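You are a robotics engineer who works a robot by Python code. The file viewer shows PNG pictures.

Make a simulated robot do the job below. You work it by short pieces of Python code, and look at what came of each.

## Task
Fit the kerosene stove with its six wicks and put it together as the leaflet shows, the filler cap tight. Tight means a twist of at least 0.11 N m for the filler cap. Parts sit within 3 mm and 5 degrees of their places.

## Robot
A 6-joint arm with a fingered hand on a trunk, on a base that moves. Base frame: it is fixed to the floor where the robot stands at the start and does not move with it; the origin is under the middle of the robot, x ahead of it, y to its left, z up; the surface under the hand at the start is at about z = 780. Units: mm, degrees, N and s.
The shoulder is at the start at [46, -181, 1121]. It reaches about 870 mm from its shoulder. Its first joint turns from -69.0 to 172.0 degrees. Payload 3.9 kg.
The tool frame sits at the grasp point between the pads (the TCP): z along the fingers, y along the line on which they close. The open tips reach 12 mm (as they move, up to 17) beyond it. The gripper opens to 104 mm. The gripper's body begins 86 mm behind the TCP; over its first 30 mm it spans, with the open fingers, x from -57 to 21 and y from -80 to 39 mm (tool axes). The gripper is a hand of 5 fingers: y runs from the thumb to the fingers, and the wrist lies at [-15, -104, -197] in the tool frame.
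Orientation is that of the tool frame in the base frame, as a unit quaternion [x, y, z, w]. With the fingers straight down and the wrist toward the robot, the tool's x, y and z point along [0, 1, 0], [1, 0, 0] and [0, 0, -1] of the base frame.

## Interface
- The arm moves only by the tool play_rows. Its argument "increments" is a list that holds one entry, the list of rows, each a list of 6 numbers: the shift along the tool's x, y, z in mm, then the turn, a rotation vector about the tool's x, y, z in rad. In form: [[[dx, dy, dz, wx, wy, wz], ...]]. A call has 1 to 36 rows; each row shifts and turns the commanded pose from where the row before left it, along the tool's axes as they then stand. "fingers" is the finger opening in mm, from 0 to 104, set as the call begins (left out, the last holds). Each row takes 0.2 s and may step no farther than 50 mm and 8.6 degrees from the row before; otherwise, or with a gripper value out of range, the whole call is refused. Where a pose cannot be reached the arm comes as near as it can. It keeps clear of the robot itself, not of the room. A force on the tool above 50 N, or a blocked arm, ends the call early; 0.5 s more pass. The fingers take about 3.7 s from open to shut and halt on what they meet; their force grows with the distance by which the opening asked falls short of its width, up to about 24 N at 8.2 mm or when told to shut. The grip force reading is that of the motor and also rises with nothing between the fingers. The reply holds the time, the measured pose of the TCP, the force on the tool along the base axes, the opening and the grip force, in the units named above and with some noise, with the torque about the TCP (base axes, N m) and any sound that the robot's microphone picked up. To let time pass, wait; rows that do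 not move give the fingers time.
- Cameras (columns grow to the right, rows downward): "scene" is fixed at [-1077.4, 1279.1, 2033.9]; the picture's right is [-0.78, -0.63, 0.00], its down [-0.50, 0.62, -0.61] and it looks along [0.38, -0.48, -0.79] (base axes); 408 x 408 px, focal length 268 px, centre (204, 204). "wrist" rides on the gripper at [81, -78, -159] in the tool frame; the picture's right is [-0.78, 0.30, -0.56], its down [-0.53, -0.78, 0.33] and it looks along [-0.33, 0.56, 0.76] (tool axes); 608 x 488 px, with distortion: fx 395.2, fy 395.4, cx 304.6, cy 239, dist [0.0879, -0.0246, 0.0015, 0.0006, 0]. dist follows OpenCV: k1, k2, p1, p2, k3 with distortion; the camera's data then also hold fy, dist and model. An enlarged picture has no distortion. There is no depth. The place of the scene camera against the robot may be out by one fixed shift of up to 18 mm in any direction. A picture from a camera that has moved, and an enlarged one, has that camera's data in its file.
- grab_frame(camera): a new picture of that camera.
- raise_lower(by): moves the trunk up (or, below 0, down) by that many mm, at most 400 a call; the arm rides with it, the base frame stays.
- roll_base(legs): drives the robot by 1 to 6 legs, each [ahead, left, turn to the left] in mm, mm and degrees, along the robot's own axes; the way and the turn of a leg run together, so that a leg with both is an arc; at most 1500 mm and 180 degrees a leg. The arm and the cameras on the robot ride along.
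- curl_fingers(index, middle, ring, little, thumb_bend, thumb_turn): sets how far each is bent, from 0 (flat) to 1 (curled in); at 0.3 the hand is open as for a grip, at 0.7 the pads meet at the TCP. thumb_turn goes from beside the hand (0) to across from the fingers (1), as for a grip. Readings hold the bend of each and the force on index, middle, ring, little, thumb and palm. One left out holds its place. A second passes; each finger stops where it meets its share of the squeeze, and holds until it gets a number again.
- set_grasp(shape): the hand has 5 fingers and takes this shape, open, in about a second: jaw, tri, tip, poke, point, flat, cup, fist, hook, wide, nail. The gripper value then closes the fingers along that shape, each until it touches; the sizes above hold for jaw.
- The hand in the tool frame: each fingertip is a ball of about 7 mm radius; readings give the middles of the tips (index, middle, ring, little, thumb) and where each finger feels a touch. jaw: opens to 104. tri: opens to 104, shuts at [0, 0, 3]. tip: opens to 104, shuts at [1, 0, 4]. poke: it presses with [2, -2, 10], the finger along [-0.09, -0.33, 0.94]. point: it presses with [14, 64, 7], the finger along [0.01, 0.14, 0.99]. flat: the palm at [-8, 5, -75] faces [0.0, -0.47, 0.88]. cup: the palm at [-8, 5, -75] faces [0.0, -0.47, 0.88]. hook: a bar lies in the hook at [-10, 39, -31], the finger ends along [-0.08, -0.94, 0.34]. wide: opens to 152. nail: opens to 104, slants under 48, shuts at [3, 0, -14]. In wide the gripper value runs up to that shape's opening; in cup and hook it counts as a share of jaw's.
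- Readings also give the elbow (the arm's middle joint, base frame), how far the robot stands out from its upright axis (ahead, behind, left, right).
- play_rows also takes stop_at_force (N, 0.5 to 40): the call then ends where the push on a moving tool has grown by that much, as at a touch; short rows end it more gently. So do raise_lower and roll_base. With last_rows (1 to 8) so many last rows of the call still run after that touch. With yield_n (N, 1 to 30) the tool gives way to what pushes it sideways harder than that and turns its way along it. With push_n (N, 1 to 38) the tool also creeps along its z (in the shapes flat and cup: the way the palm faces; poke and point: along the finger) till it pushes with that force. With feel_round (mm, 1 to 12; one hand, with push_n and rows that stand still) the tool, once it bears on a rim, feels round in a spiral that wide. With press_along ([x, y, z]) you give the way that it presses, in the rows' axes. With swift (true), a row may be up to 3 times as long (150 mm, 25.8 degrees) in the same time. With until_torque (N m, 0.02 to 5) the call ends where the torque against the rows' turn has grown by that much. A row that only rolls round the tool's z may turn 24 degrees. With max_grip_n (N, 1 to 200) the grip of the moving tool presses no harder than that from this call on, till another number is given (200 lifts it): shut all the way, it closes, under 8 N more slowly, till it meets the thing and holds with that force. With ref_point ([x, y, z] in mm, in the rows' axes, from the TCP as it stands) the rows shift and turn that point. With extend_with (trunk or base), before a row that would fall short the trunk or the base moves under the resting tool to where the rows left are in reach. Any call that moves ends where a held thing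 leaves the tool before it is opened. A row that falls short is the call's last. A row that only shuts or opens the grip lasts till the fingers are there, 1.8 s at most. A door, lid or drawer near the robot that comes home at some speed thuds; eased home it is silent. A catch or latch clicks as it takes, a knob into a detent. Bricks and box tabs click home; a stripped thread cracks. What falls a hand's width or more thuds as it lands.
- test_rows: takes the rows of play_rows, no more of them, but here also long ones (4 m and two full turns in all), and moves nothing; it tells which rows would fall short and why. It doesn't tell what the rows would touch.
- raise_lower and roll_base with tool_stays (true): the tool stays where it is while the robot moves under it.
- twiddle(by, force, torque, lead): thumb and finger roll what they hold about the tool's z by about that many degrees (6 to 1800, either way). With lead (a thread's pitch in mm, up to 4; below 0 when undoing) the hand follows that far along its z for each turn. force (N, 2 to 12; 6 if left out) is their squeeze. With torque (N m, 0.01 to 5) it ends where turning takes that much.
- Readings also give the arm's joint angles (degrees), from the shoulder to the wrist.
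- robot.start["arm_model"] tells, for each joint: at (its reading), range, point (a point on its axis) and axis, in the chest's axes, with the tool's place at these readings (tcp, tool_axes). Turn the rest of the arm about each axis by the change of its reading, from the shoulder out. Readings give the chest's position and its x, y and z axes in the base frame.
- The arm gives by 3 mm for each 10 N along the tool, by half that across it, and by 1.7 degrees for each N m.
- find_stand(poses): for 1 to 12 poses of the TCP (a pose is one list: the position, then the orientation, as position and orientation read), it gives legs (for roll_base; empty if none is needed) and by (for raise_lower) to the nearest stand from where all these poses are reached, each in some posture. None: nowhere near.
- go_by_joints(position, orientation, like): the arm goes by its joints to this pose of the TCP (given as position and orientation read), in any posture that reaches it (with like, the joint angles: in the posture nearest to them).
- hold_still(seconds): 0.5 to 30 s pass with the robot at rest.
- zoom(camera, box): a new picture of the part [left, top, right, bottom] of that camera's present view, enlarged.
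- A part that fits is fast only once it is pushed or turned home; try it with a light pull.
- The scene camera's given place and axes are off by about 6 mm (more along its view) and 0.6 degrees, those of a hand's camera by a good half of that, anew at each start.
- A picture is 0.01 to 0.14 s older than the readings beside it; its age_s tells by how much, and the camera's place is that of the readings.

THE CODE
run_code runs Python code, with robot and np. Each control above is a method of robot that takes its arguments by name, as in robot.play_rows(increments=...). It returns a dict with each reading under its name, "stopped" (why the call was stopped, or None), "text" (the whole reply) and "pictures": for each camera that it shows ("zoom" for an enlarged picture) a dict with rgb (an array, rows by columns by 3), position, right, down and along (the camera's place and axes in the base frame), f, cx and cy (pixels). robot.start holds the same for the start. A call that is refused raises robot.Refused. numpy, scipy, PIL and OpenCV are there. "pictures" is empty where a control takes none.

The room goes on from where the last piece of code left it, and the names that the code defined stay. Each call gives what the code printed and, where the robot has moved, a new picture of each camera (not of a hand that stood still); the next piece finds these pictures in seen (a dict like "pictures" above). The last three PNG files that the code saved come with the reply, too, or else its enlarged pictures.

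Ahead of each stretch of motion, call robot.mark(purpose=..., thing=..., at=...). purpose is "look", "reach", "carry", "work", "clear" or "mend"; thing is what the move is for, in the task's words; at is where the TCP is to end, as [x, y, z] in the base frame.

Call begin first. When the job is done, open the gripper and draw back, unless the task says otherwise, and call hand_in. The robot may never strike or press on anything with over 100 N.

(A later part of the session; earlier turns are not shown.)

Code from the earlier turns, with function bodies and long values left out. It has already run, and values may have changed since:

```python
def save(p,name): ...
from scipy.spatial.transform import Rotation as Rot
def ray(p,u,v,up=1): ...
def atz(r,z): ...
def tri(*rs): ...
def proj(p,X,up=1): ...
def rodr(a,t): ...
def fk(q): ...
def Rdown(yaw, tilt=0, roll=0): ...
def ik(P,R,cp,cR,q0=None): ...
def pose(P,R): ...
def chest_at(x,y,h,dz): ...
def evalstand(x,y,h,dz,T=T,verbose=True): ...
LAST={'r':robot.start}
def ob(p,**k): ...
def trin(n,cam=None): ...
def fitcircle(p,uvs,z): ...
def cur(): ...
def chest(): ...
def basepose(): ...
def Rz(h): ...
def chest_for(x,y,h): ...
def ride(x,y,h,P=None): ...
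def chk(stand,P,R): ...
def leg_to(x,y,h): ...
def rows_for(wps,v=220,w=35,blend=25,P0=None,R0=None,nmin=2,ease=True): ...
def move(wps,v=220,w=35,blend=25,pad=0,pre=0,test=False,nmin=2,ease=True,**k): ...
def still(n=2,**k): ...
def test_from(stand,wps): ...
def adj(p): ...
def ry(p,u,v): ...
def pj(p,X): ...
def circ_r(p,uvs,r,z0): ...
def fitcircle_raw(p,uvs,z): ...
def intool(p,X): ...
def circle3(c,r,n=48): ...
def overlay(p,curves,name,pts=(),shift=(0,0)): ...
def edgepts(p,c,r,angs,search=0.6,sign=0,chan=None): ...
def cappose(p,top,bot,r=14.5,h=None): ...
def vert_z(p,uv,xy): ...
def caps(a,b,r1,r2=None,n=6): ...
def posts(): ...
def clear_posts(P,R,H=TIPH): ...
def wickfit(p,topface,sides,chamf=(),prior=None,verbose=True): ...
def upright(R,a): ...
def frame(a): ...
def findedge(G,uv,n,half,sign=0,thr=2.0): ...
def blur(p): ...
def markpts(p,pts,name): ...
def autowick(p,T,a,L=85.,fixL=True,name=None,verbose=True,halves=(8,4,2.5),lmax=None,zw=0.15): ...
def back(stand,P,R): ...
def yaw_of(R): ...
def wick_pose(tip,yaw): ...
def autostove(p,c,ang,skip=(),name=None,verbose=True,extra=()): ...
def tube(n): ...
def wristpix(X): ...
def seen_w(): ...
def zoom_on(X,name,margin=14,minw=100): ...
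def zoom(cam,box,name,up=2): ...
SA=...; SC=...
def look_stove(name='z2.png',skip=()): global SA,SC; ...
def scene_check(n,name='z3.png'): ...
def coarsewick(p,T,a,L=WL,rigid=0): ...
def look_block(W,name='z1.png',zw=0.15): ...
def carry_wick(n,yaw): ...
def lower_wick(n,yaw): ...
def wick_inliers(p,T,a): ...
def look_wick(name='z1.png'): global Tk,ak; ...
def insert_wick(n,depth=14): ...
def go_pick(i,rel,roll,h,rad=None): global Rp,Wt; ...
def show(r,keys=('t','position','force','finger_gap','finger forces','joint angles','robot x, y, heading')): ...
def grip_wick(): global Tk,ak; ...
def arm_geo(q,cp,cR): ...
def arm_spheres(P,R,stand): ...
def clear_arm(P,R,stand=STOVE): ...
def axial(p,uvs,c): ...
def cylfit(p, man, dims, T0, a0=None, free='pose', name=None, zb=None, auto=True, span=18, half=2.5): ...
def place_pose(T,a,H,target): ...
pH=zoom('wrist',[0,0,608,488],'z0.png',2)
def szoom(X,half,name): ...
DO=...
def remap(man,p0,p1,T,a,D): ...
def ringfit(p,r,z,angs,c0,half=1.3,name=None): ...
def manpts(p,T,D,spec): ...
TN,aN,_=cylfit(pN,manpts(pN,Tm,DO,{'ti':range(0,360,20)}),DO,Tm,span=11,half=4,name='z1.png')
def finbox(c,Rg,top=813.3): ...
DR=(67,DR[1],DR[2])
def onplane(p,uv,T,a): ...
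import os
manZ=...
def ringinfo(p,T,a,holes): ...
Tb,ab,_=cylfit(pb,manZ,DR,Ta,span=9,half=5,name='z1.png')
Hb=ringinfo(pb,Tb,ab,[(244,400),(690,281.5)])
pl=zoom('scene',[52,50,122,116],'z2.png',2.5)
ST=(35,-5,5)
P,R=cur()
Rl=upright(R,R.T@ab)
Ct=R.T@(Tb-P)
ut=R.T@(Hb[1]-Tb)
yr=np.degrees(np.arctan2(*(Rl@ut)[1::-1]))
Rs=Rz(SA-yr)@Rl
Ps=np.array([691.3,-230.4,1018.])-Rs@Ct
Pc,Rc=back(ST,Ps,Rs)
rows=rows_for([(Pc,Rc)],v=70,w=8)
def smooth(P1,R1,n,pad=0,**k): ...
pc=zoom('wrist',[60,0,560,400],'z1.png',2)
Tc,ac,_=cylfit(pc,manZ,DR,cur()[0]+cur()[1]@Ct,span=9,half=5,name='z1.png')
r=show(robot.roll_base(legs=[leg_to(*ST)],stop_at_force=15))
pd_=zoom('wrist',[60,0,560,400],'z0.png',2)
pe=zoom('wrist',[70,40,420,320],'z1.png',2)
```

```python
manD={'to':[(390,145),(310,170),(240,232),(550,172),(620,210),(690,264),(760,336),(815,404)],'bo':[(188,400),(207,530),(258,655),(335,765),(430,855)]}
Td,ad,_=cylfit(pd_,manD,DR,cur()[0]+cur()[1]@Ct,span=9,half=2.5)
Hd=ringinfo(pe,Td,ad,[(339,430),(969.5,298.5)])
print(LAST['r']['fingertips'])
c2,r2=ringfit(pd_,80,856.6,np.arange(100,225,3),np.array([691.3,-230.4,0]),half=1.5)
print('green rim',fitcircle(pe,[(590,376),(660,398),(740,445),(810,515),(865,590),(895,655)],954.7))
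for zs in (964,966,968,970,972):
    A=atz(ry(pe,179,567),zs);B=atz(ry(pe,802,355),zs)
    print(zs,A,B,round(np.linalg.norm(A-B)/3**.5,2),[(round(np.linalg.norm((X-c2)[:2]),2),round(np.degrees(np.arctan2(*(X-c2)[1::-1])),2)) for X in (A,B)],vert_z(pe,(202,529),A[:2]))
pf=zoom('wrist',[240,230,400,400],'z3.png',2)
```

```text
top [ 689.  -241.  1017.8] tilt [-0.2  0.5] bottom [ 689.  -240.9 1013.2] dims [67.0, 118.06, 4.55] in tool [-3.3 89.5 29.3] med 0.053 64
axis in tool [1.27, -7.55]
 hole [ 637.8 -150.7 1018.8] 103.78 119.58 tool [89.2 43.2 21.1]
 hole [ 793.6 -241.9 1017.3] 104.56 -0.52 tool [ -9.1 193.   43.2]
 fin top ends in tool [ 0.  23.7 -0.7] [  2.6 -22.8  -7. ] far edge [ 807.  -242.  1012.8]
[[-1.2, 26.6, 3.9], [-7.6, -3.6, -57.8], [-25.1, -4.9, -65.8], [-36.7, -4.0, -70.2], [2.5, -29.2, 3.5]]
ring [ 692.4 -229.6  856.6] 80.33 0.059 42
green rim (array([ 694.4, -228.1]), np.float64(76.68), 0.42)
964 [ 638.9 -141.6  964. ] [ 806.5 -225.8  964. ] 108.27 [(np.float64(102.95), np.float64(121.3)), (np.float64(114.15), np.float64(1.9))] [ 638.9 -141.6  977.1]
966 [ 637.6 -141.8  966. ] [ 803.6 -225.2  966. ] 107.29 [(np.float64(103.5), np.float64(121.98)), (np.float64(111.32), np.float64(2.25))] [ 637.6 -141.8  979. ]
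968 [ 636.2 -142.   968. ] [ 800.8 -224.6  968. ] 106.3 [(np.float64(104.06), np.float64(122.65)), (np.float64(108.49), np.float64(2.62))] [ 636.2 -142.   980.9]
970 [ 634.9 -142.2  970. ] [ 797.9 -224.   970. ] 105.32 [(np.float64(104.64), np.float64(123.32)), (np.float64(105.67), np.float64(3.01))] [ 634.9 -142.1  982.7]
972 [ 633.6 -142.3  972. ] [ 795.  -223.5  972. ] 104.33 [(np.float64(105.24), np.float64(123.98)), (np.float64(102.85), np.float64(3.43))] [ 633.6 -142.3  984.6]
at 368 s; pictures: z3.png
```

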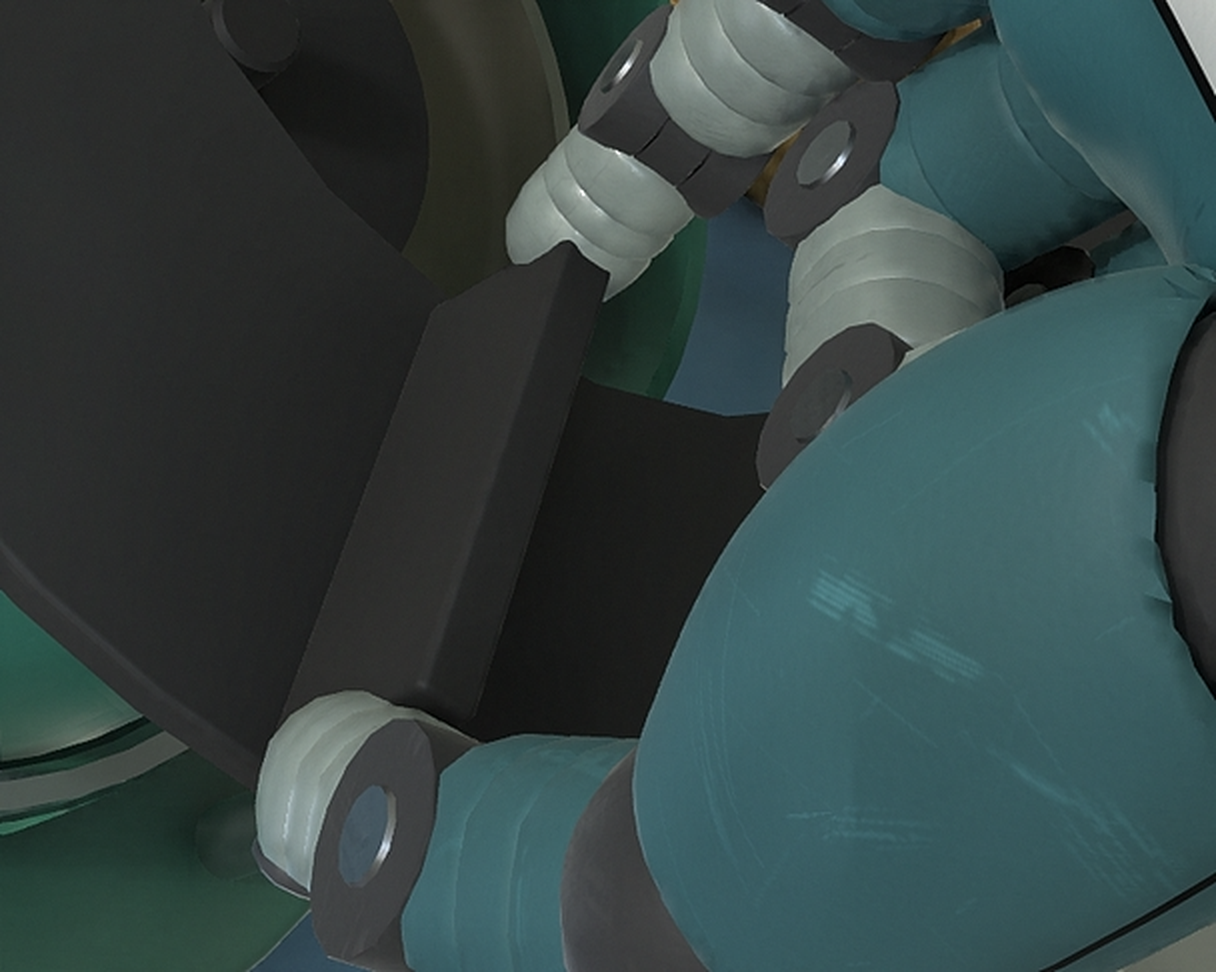

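```python
def ringgoal(T,a,H,c,sa,ztop):
    P,R=cur();Rl=upright(R,R.T@a);Ct=R.T@(T-P)
    yr=np.mean([np.degrees(np.arctan2(*(Rl@R.T@(X-T))[1::-1]))-o for X,o in zip(H,(120,0))])
    Rs=Rz(sa-yr)@Rl;return np.r_[c[:2],ztop]-Rs@Ct,Rs
Pn,Rn=ringgoal(Td,ad,Hd,(692.3,-229.5),3.25,993);print(Pn)
robot.mark(purpose='carry',thing='pot ring',at=[float(Pn[0]),float(Pn[1]),float(Pn[2]-18)])
r=smooth(Pn,Rn,9,pad=1);print(r['fingertips'])
pg=zoom('wrist',[40,0,540,400],'z0.png',2)
ph=zoom('wrist',[70,40,420,320],'z1.png',2)
p=szoom((SC[0],SC[1],980),18,'z2.png')
```

```text
[ 599.9 -236.1 1010.2]
stopped: None | t=369.7 position=[599.9, -236.4, 1008.3] force=[-0.4, 0.2, -1.9] finger_gap=37.8 finger forces=[22.4, 0.1, 0.0, 0.1, 22.3, 0.0] joint angles=[24.3, 10.1, 0.0, 109.7, 9.6, -88.5, 1.1] robot x, y, heading=[34.1, -0.9, 4.5]
   extra: {'touch': [[0.2, 23.6, 2.9], None, None, None, [-3.1, -25.7, 3.2]]}
[[0.2, 26.7, 4.9], [-7.6, -3.6, -57.8], [-25.1, -4.9, -65.8], [-36.7, -4.0, -70.2], [-1.9, -30.2, 2.9]]
at 370 s; pictures: scene, wrist, z0.png, z1.png, z2.png
```

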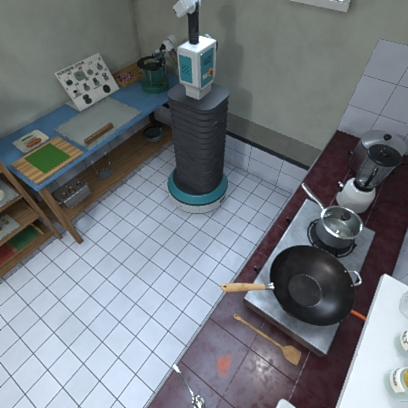

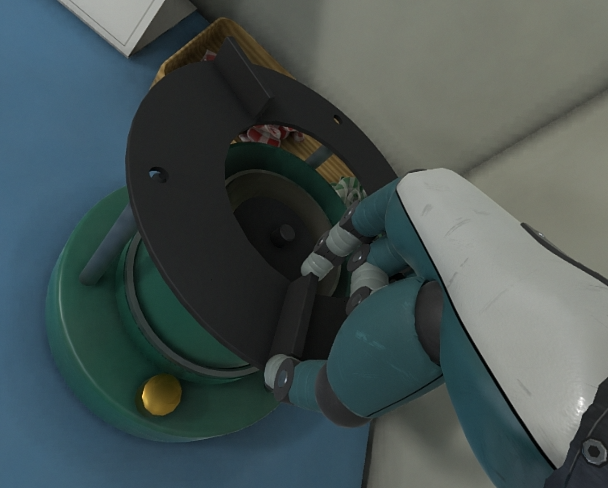

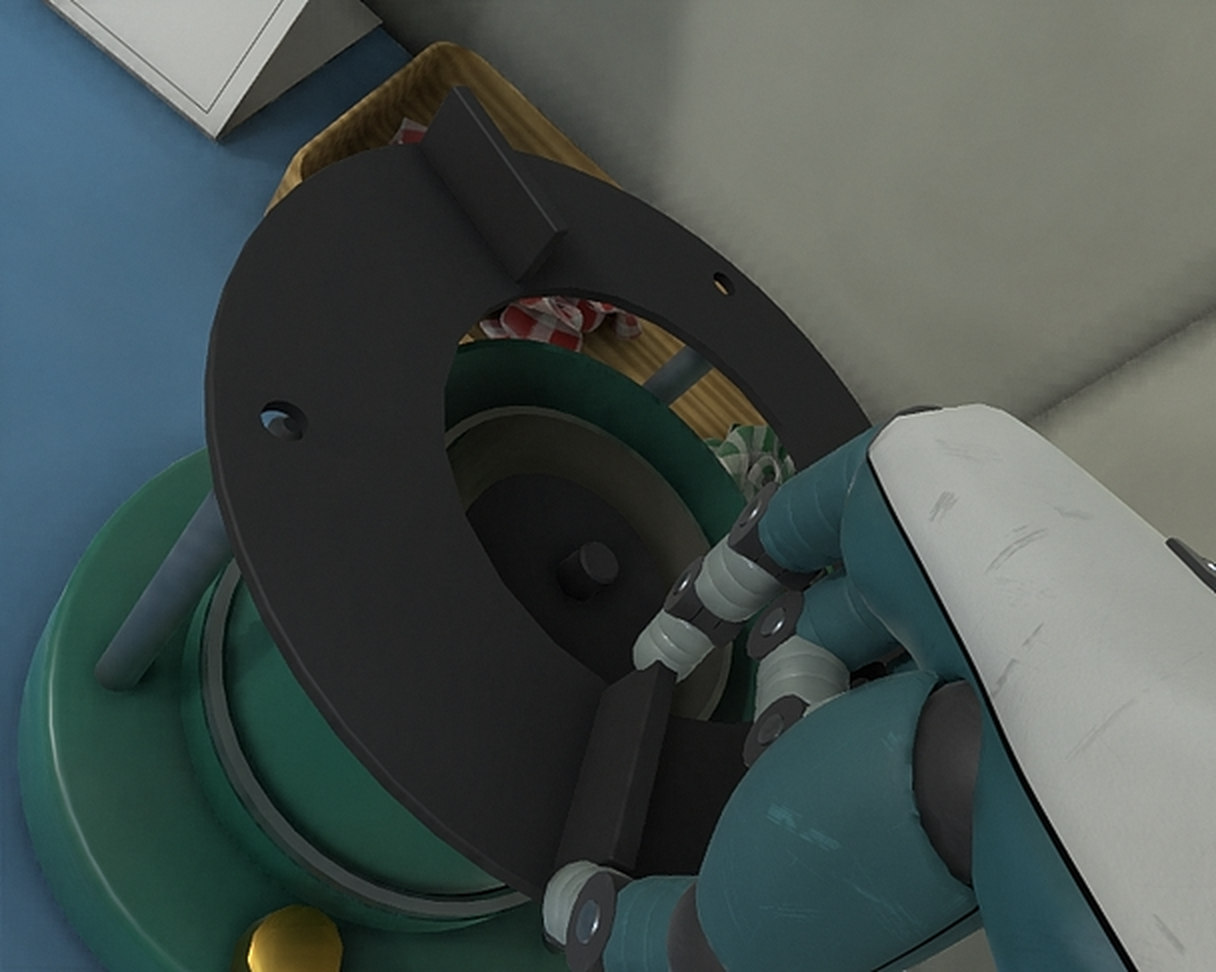

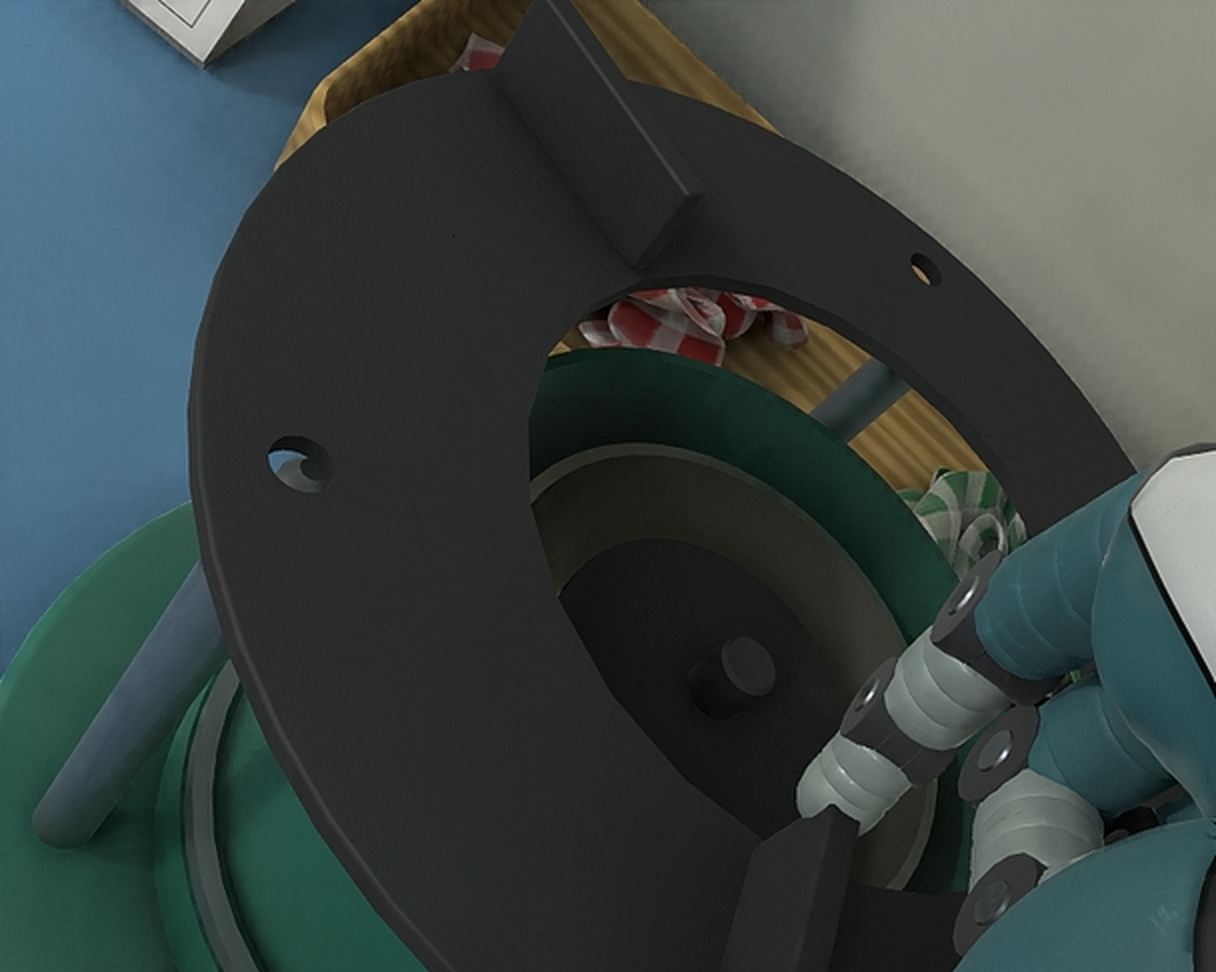

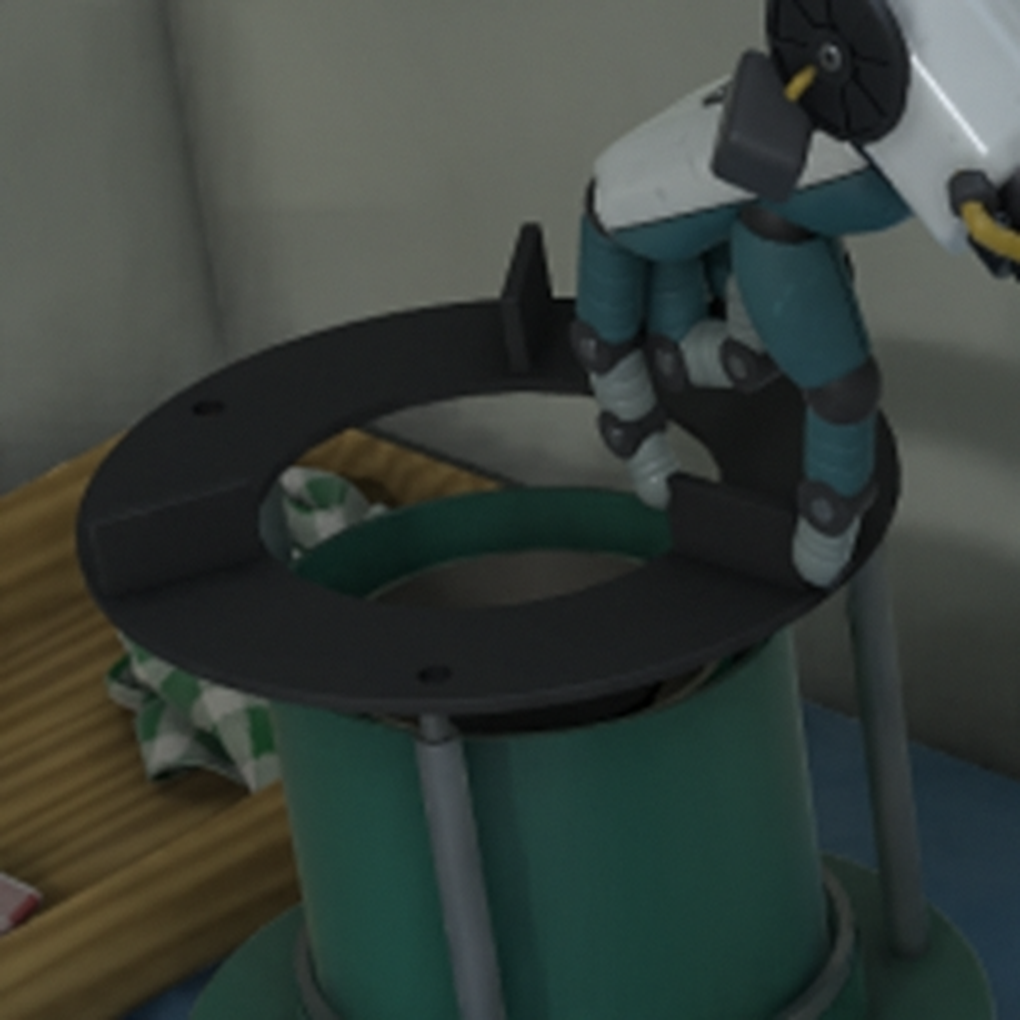

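```python
pg=zoom('wrist',[40,0,540,400],'z0.png',2)
manE={'to':[(390,147),(310,178),(245,245),(580,170),(660,212),(730,264),(800,330),(860,405)],'bo':[(205,420),(225,530),(280,660),(360,765),(470,860)]}
Tg_,ag_,_=cylfit(pg,manE,DR,cur()[0]+cur()[1]@Ct,span=9,half=2.5,name='z0.png')
Hg=ringinfo(ph,Tg_,ag_,[(301,463.5),(926.5,270)])
c2,r2=ringfit(pg,80,856.6,np.arange(125,228,3),np.array([692,-230,0]),half=1.5)
To,ao,_=cylfit(ph,{'ti':[(560,478),(640,457),(730,476),(820,545),(885,630)],'to':[(570,456),(640,443),(740,467),(830,540)]},DO,TN,span=8,half=2,free='pos')
print('pin tip',[atz(ry(ph,314,466),z) for z in (981,982,983,984)])
print('knob',atz(ry(ph,750,665),953.5))
print(LAST['r']['text'])
pf=zoom('wrist',[240,230,400,400],'z3.png',2)
```

```text
top [ 691.4 -224.8  990.3] tilt [-0.3 -1.7] bottom [ 691.4 -224.9  985.7] dims [67.0, 118.06, 4.55] in tool [ 1.9 89.1 29.8] med 0.049 65
axis in tool [-0.35, -7.96]
 hole [ 628.2 -142.4  988.2] 103.89 127.49 tool [90.8 35.8 22.9]
 hole [ 794.5 -211.5  989.3] 103.97 7.33 tool [  3.7 192.1  44.3]
 fin top ends in tool [ 0.8 23.4 -0.6] [ -0.  -23.1  -7.1] far edge [ 808.4 -209.9  984.7]
ring [ 690.9 -230.3  856.6] 79.83 0.009 35
top [ 691.9 -230.3  944.5] tilt [0. 0.] bottom [ 691.9 -230.3  850.3] dims [55.94, 58.96, 94.16] in tool [-2.7 83.  75.4] med 0.04 43
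pin tip [array([ 635.3, -143.1,  981. ]), array([ 634.5, -143.2,  982. ]), array([ 633.7, -143.3,  983. ]), array([ 632.8, -143.4,  984. ])]
knob [ 689.7 -229.3  953.5]
t: 369.7
position: [599.9, -236.4, 1008.3]
orientation: [0.665, 0.744, 0.041, 0.052]
force: [-0.4, 0.2, -1.9]
torque: [-0.07, 0.26, -0.04]
finger_gap: 37.8
grasp_force: 23.9
shape: tip
bend: [0.54, 1.0, 1.0, 1.0, 0.58, 1.0]
finger forces: [22.4, 0.1, 0.0, 0.1, 22.3, 0.0]
fingertips: [[0.2, 26.7, 4.9], [-7.6, -3.6, -57.8], [-25.1, -4.9, -65.8], [-36.7, -4.0, -70.2], [-1.9, -30.2, 2.9]]
touch: [[0.2, 23.6, 2.9], -, -, -, [-3.1, -25.7, 3.2]]
joint angles: [24.3, 10.1, 0.0, 109.7, 9.6, -88.5, 1.1]
elbow: [223.6, -230.2, 1009.2]
joints allow a turn about the tool's z of: [110.0, -90.0]
trunk travel left (down, up): [-395.0, 62.0]
robot x, y, heading: [34.1, -0.9, 4.5]
stands out: [592.0, 316.0, 292.0, 337.0]
chest position: [7.8, -9.8, 1292.6]
chest axes: [[0.9966, 0.081, -0.0126], [-0.081, 0.9967, 0.0027], [0.0128, -0.0016, 0.9999]]
at 370 s; pictures: z0.png, z3.png
```

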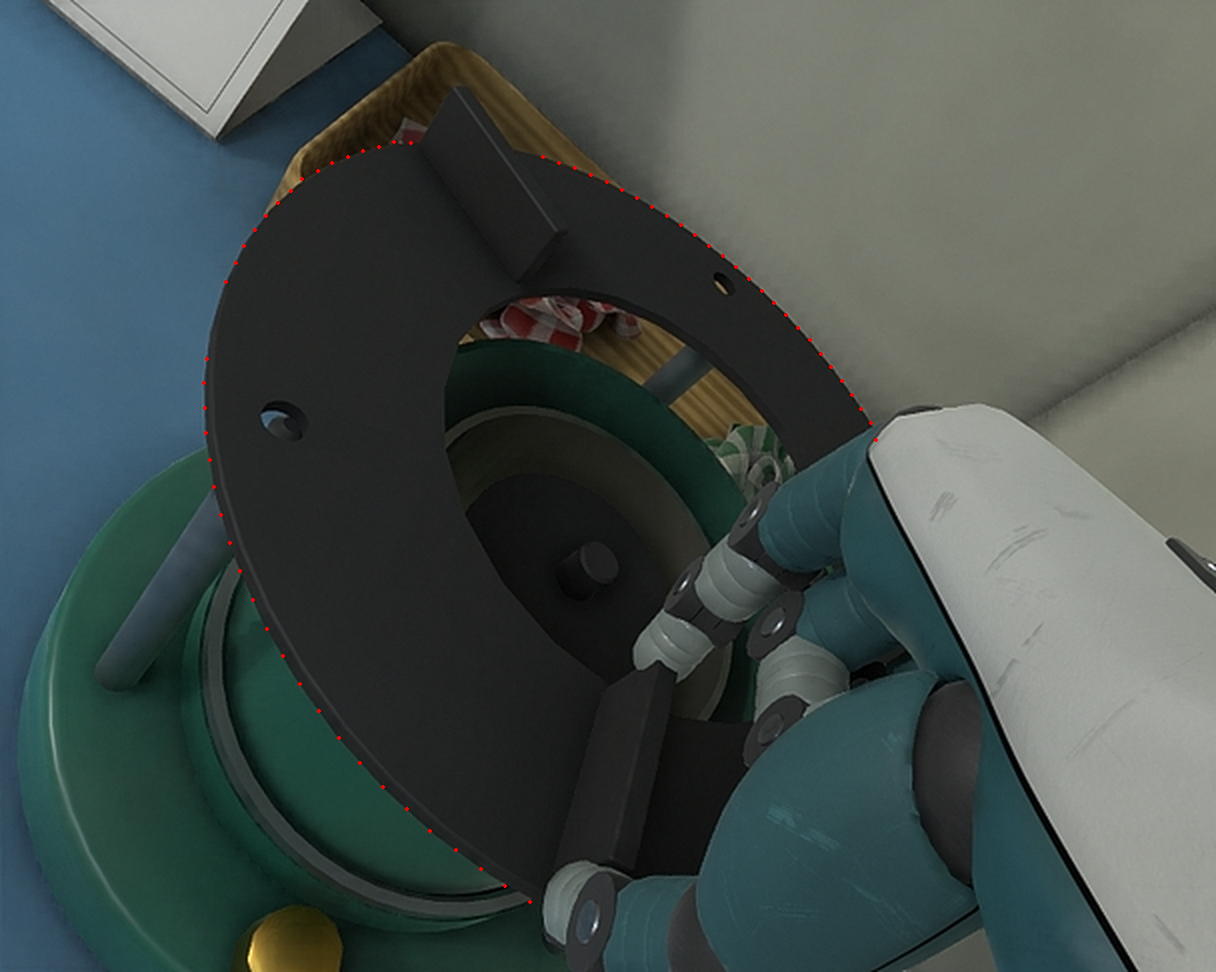

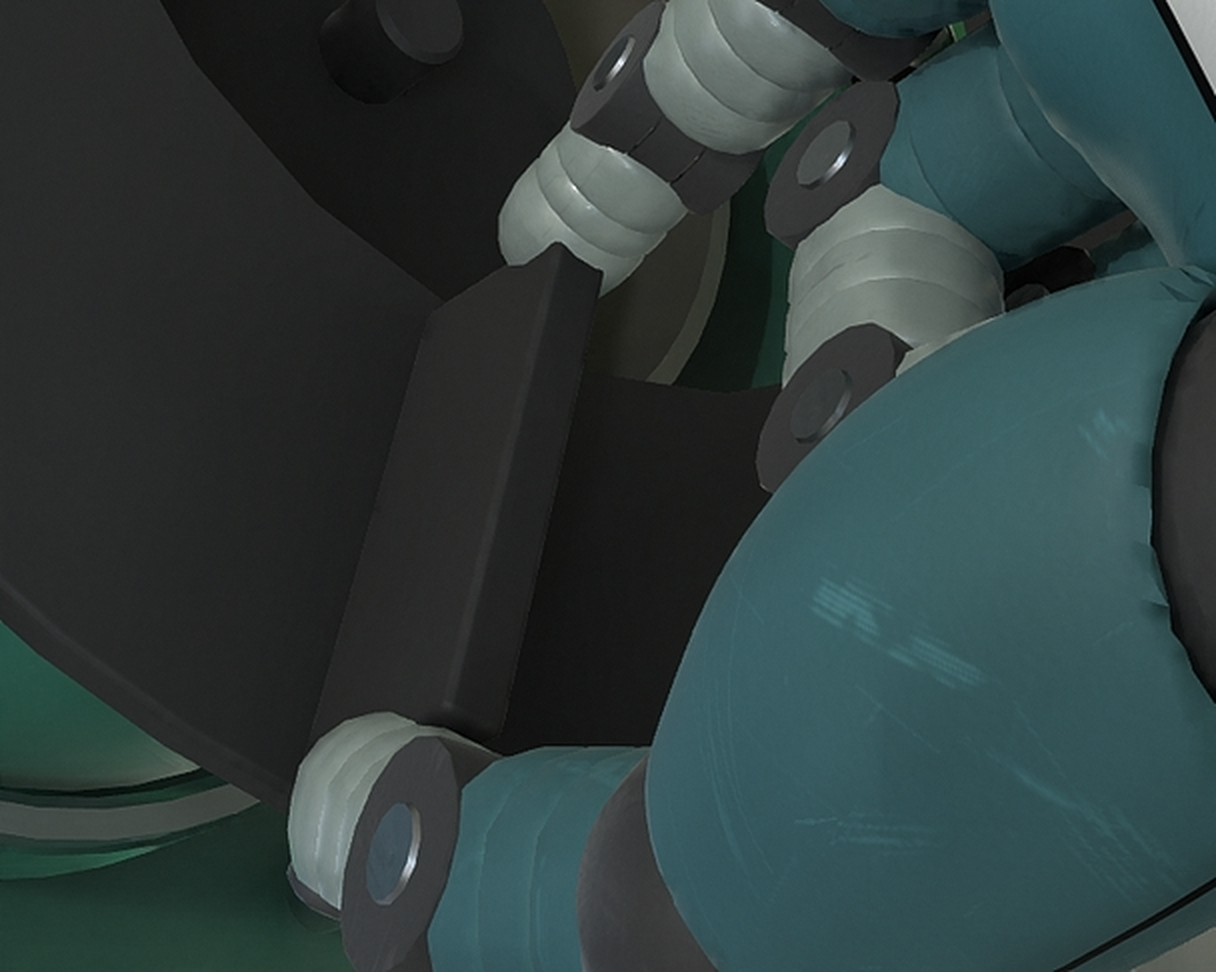

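```python
Pn,Rn=ringgoal(Tg_,ag_,Hg,(691.4,-230.3),3.2,990.3);print(Pn,cur()[0])
rows=rows_for([(Pn,Rn)],v=20,w=8)
rows+=rows_for([(Pn-[0,0,16.5],Rn)],v=24,P0=Pn,R0=Rn);print(np.round(rows,3).tolist())
r=show(robot.play_rows(increments=[rows+[[0.]*6]*2],stop_at_force=3.5));print(r['fingertips'],r['torque'])
pg=zoom('wrist',[40,0,540,400],'z0.png',2)
ph=zoom('wrist',[70,40,420,320],'z1.png',2)
p=szoom((SC[0],SC[1],980),18,'z2.png')
```

```text
[ 599.1 -235.7 1007.4] [ 599.9 -236.4 1008.3]
[[0.094, -0.091, 0.088, -0.001, 0.002, 0.009], [0.186, -0.185, 0.177, -0.002, 0.004, 0.018], [0.228, -0.235, 0.221, -0.002, 0.006, 0.023], [0.177, -0.193, 0.178, -0.002, 0.004, 0.018], [0.086, -0.098, 0.089, -0.001, 0.002, 0.009], [-0.009, -0.208, 1.485, -0.0, -0.0, 0.0], [-0.018, -0.417, 2.971, 0.0, 0.0, 0.0], [-0.023, -0.521, 3.714, 0.0, 0.0, 0.0], [-0.023, -0.521, 3.714, 0.0, 0.0, 0.0], [-0.018, -0.417, 2.971, 0.0, 0.0, 0.0], [-0.009, -0.208, 1.485, 0.0, 0.0, 0.0]]
stopped: stopped in row 11: the force on the tool changed by as much as was asked; the commanded pose now lies on the row's line, as far along as the tool got | t=372.4 position=[600.3, -236.4, 997.2] force=[-0.1, -0.3, -0.8] finger_gap=37.7 finger forces=[21.8, 0.0, 0.1, 0.0, 21.8, 0.1] joint angles=[22.5, 9.1, 0.0, 109.1, 6.8, -85.6, 5.0] robot x, y, heading=[34.1, -0.9, 4.5]
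   extra: {'touch': [[-1.8, 23.3, 2.9], None, None, None, [-1.2, -25.5, 3.6]], 'stopped in row 11': "the force on the tool changed by as much as was asked; the commanded pose now lies on the row's line, as far along as the tool got"}
[[-1.0, 26.8, 4.8], [-7.6, -3.6, -57.8], [-25.1, -4.9, -65.8], [-36.7, -4.0, -70.2], [-0.2, -29.8, 3.0]] [0.01, 0.11, -0.04]
at 372 s; pictures: scene, wrist, z0.png, z1.png, z2.png
```

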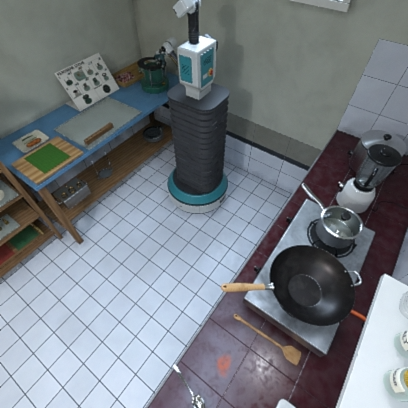

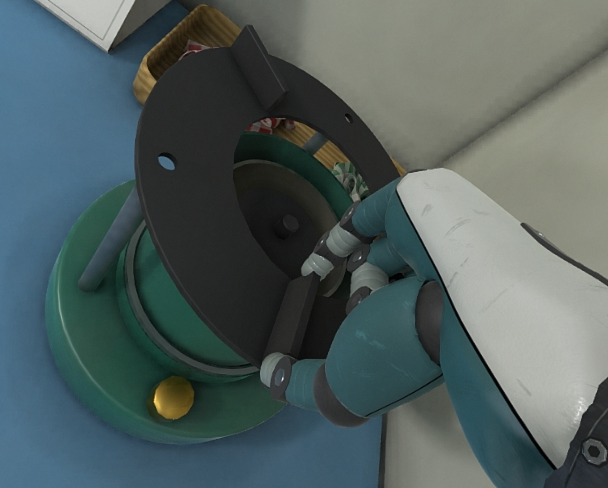

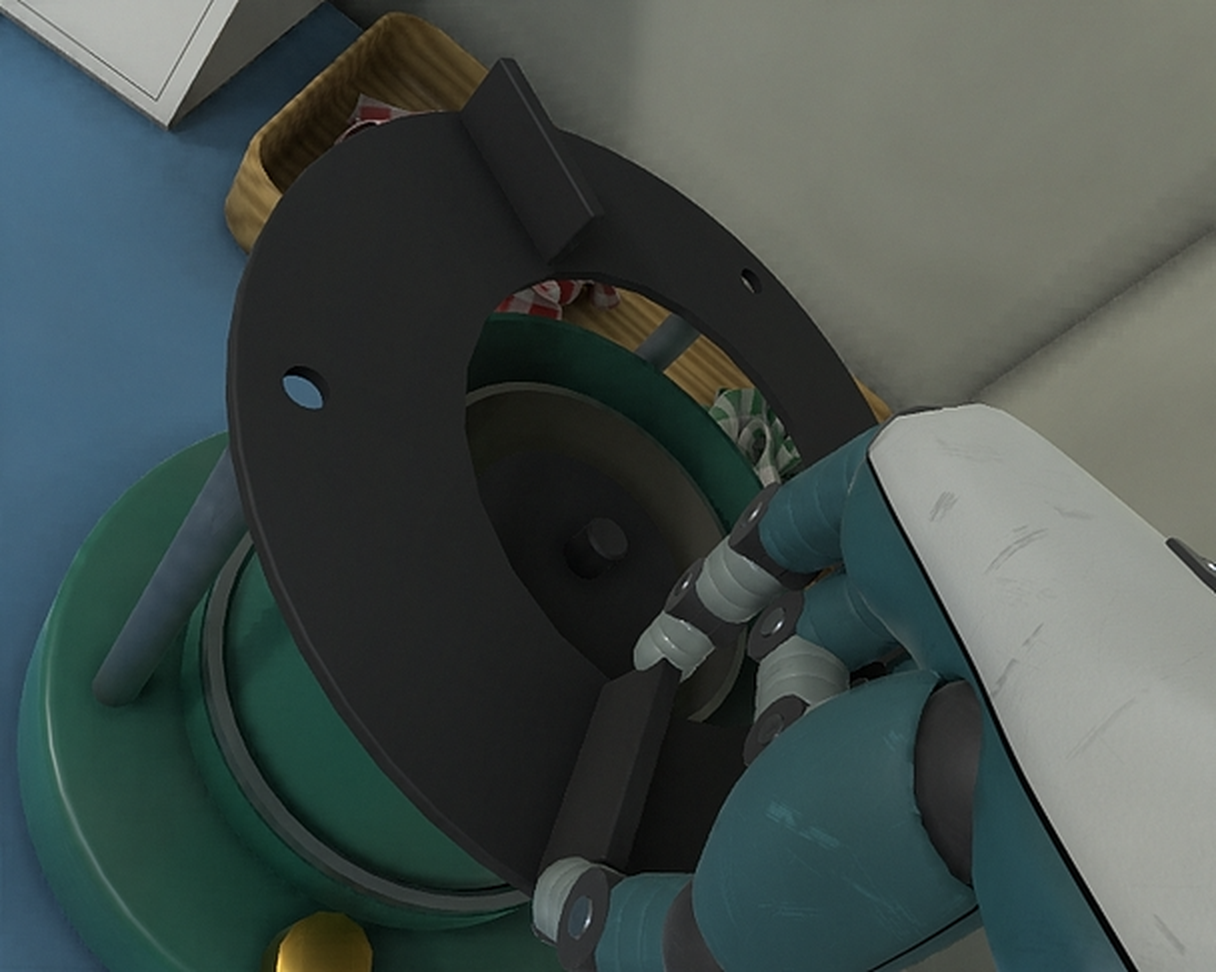

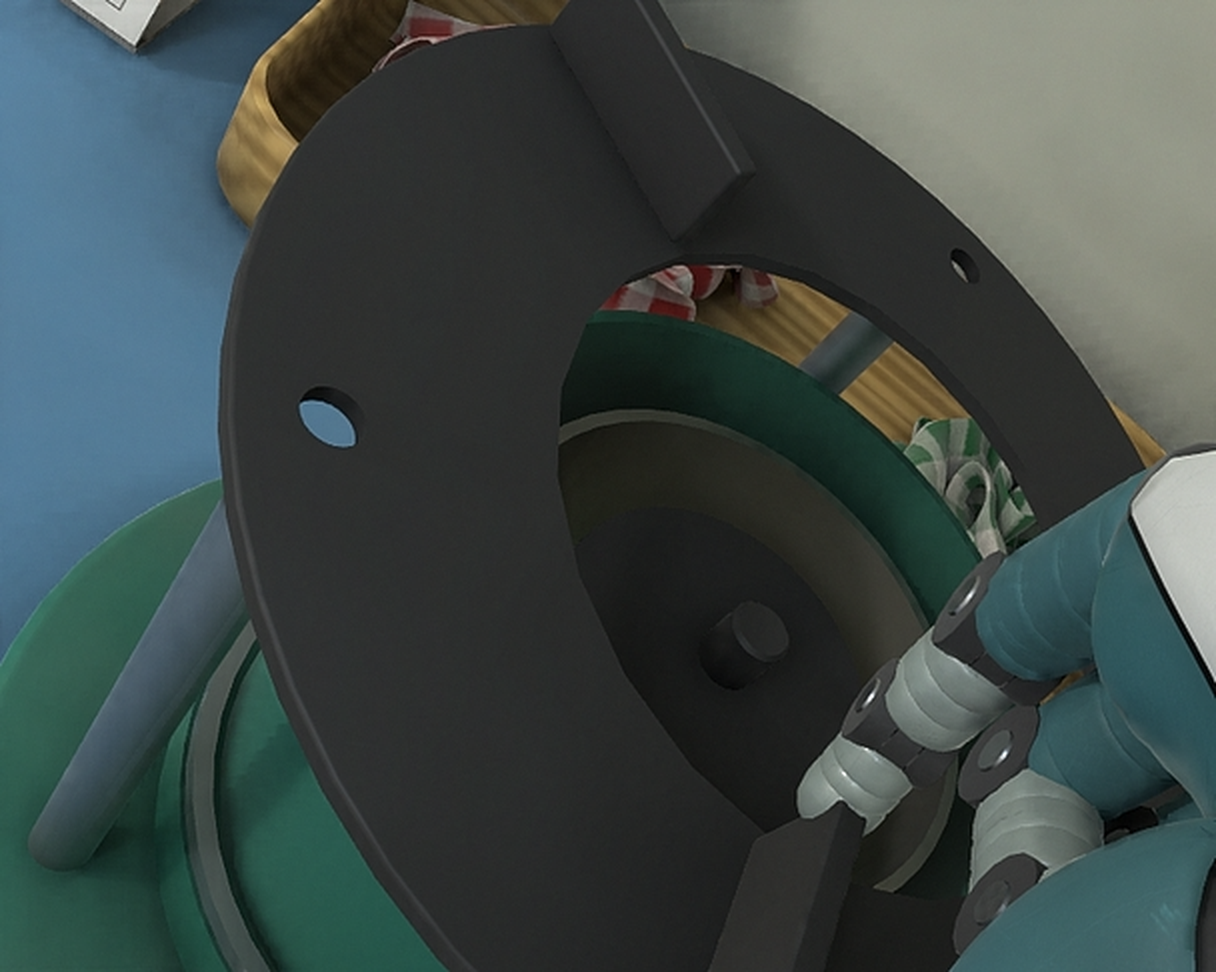

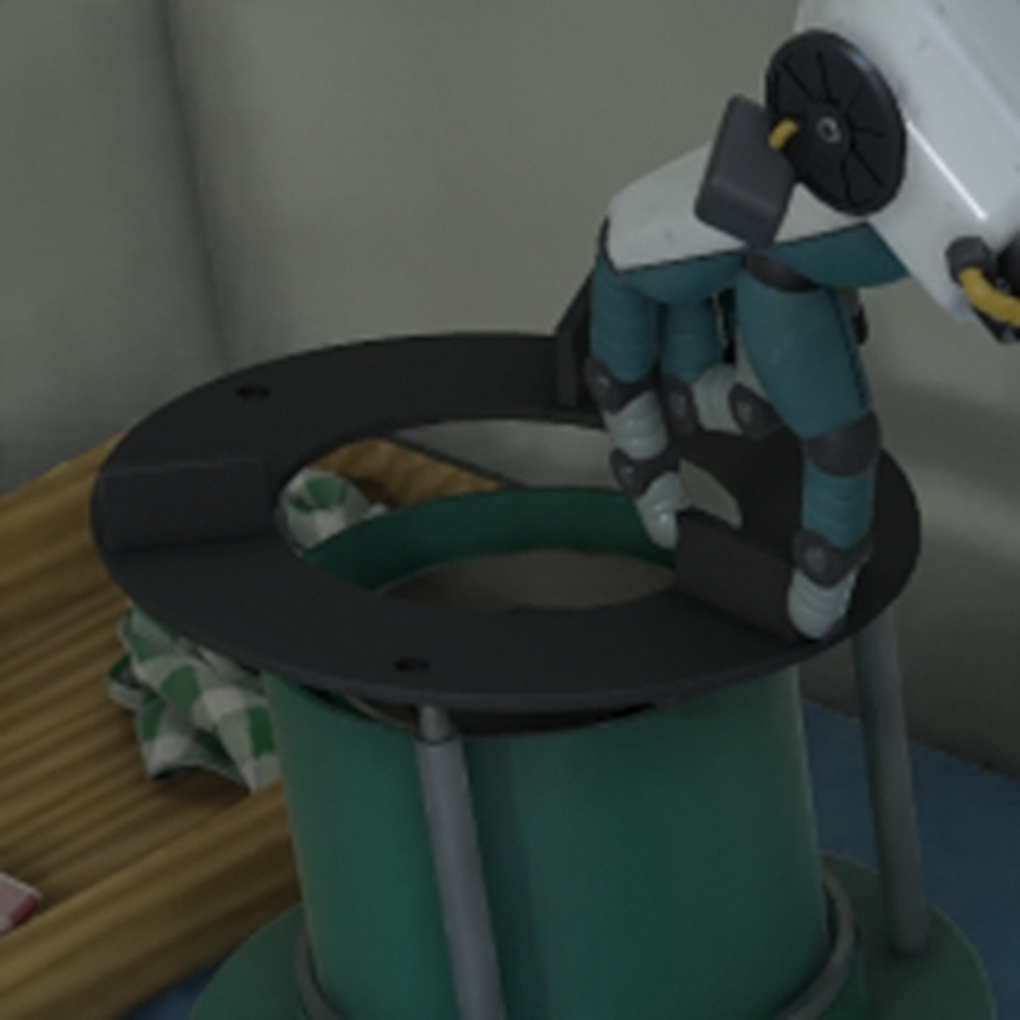

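```python
manE={'to':[(420,113),(340,145),(270,220),(590,140),(670,185),(750,250),(810,320),(860,396)],'bo':[(227,400),(250,530),(300,650),(375,765),(480,860)]}
Tg_,ag_,_=cylfit(pg,manE,DR,cur()[0]+cur()[1]@Ct,span=9,half=2.5,name='z0.png')
Hg=ringinfo(ph,Tg_,ag_,[(332,416.5),(964.5,266)])
H3=3*Tg_-Hg[0]-Hg[1];print('H3',H3)
c2,r2=ringfit(pg,80,856.6,np.arange(125,228,3),np.array([692,-230,0]),half=1.5)
To,ao,_=cylfit(ph,{'ti':[(580,433),(660,421),(750,445),(840,515),(905,600)],'to':[(590,416),(660,409),(760,438),(850,510)]},DO,TN,span=8,half=2,free='pos')
print('posts',[np.round(c2[:2]+104.2*np.array([np.cos(np.radians(3.2+a)),np.sin(np.radians(3.2+a))]),1) for a in (120,0,240)])
pf=zoom('wrist',[240,230,400,400],'z3.png',2)
p=szoom((640,-320,975),8,'z2.png')
```

```text
top [ 692.6 -232.4  984. ] tilt [1.9 4.1] bottom [ 692.8 -232.1  979.4] dims [67.0, 118.06, 4.55] in tool [ 0.1 89.7 26. ] med 0.069 65
axis in tool [3.64, -5.97]
 hole [ 638.7 -143.9  988.6] 103.8 121.36 tool [90.8 40.4 15. ]
 hole [ 796.4 -230.5  987.5] 103.83 1.08 tool [ -2.  192.9  37. ]
 fin top ends in tool [ 0.3 23.  -2.1] [  1.3 -23.8  -7.1] far edge [ 810.7 -229.9  983.5]
H3 [ 642.9 -322.9  975.8]
ring [ 691.4 -230.6  856.6] 80.12 0.018 32
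top [ 692.4 -230.5  944.9] tilt [0. 0.] bottom [ 692.4 -230.5  850.7] dims [55.94, 58.96, 94.16] in tool [ 1.8 84.1 64.7] med 0.027 40
posts [array([ 634.4, -143.4]), array([ 795.5, -224.8]), array([ 644.5, -323.6])]
at 372 s; pictures: z0.png, z3.png, z2.png
```

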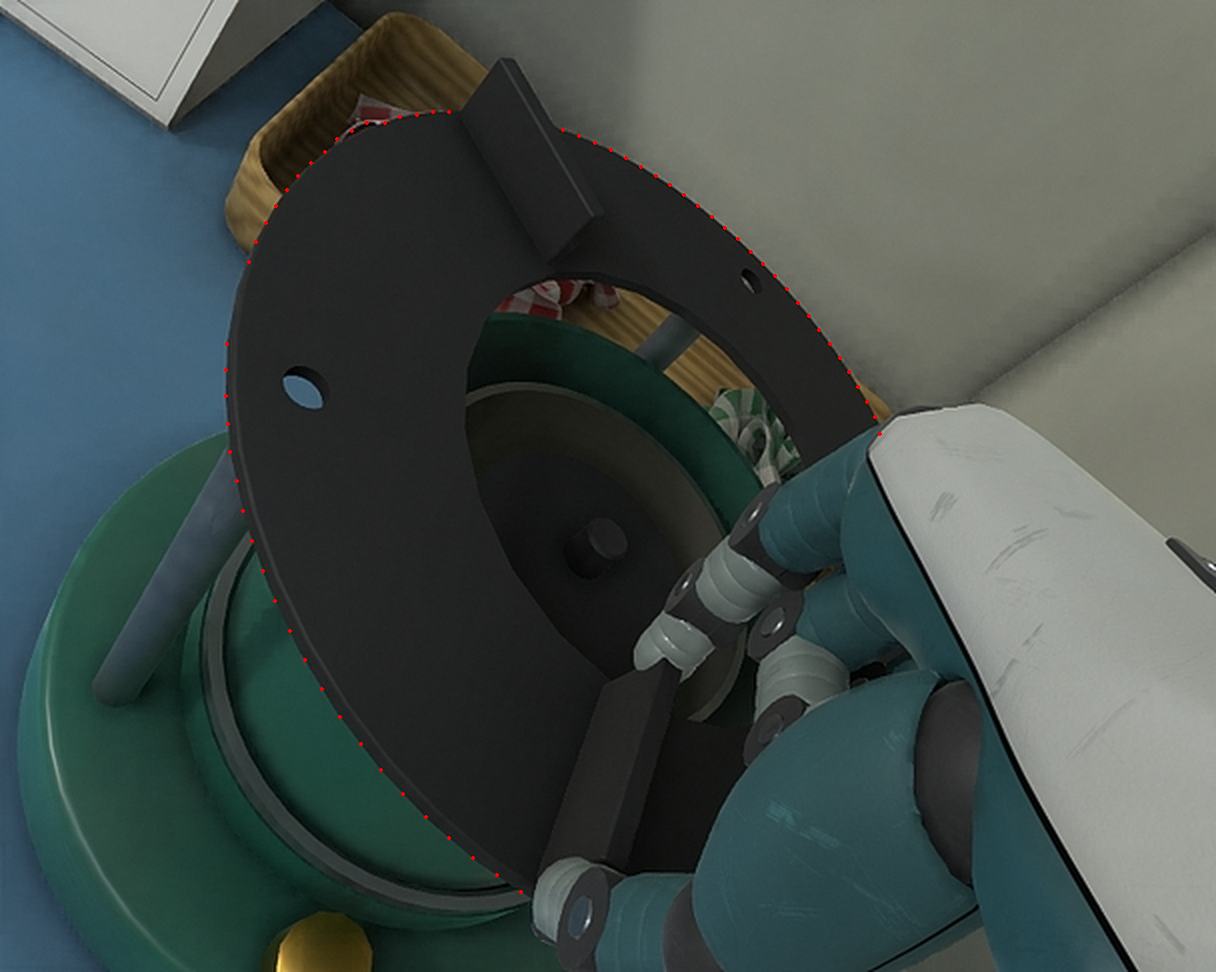

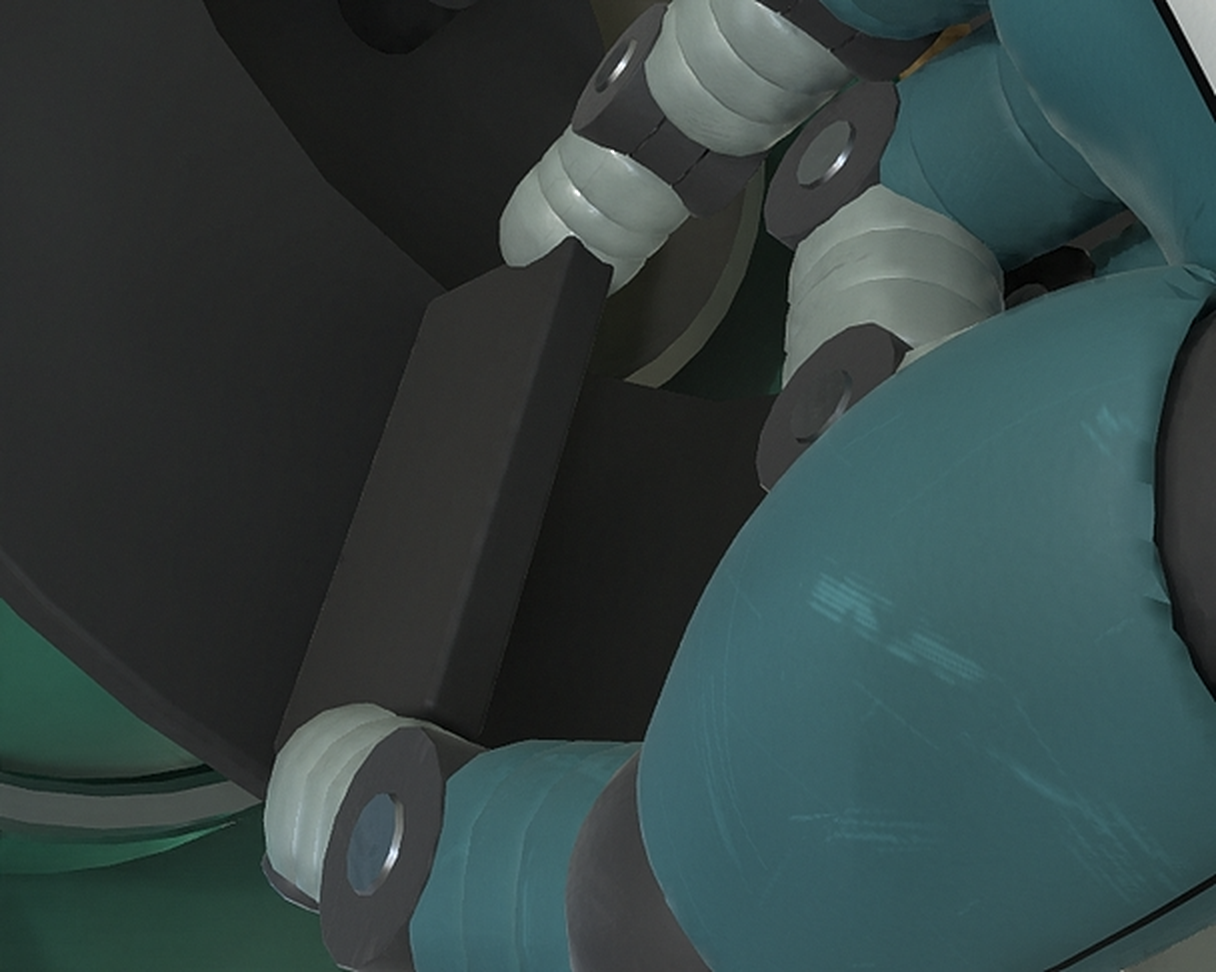

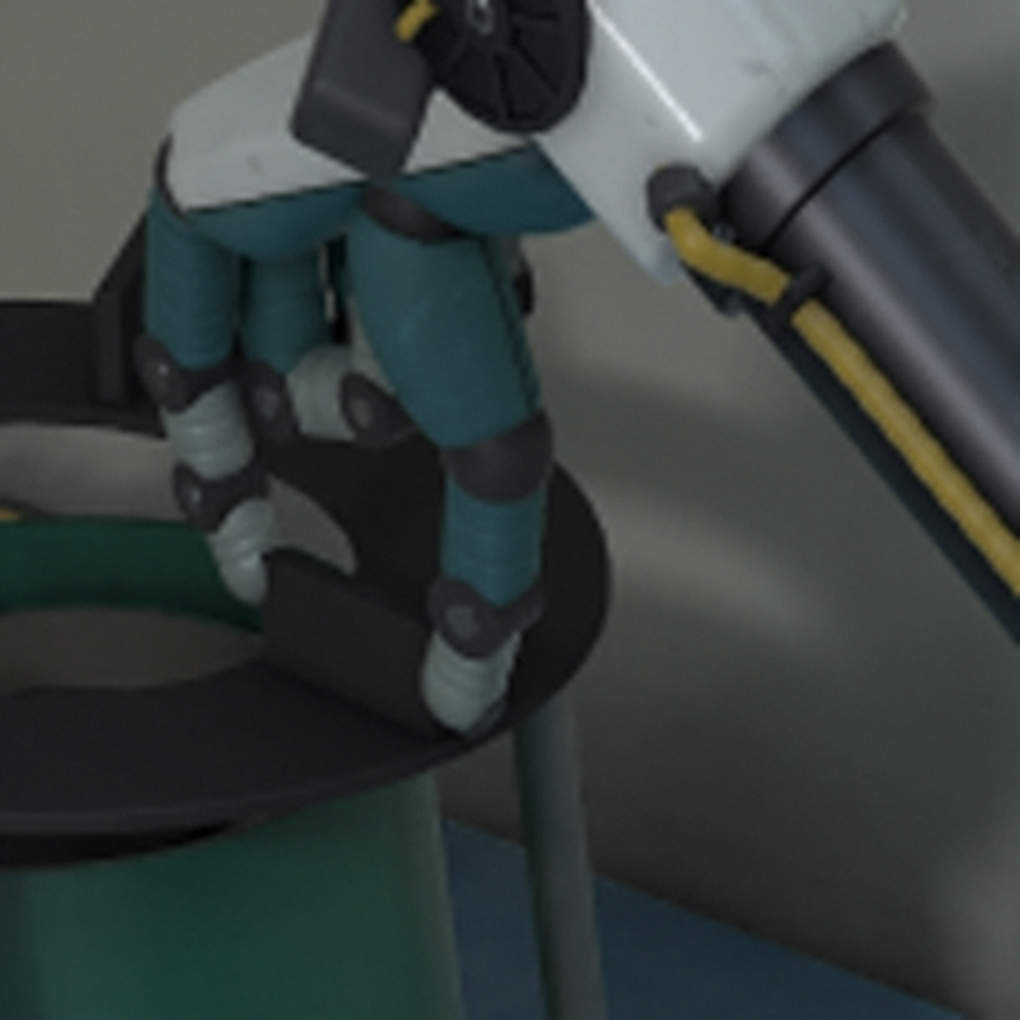

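```python
P,R=cur()
robot.mark(purpose='carry',thing='pot ring',at=[599.6,-237.5,991.])
r=move([(P+[-0.7,-1.0,-1.0],Rz(3.7)@R)],v=10,w=3.5,pad=2,max_grip_n=15,stop_at_force=6);print(r['fingertips'],r['torque'])
pg=zoom('wrist',[40,0,540,400],'z0.png',2)
ph=zoom('wrist',[70,40,420,320],'z1.png',2)
p=szoom((SC[0],SC[1],980),18,'z2.png')
```

```text
stopped: None | t=374.4 position=[598.7, -237.5, 995.7] force=[-0.2, -0.4, -3.3] finger_gap=40.9 finger forces=[14.7, 0.1, 0.0, 0.0, 14.5, 0.1] joint angles=[22.1, 11.2, 0.0, 109.5, 11.2, -85.4, 3.1] robot x, y, heading=[34.1, -0.9, 4.5]
   extra: {'mean force': [-0.04, 0.31, -2.61], 'touch': [[0.6, 22.5, 2.4], None, None, None, [-0.4, -25.7, 3.9]]}
[[0.3, 27.3, 4.9], [-7.6, -3.6, -57.8], [-25.1, -4.9, -65.8], [-36.7, -4.0, -70.2], [0.1, -31.1, 2.9]] [-0.02, 0.21, -0.1]
at 374 s; pictures: scene, wrist, z0.png, z1.png, z2.png
```

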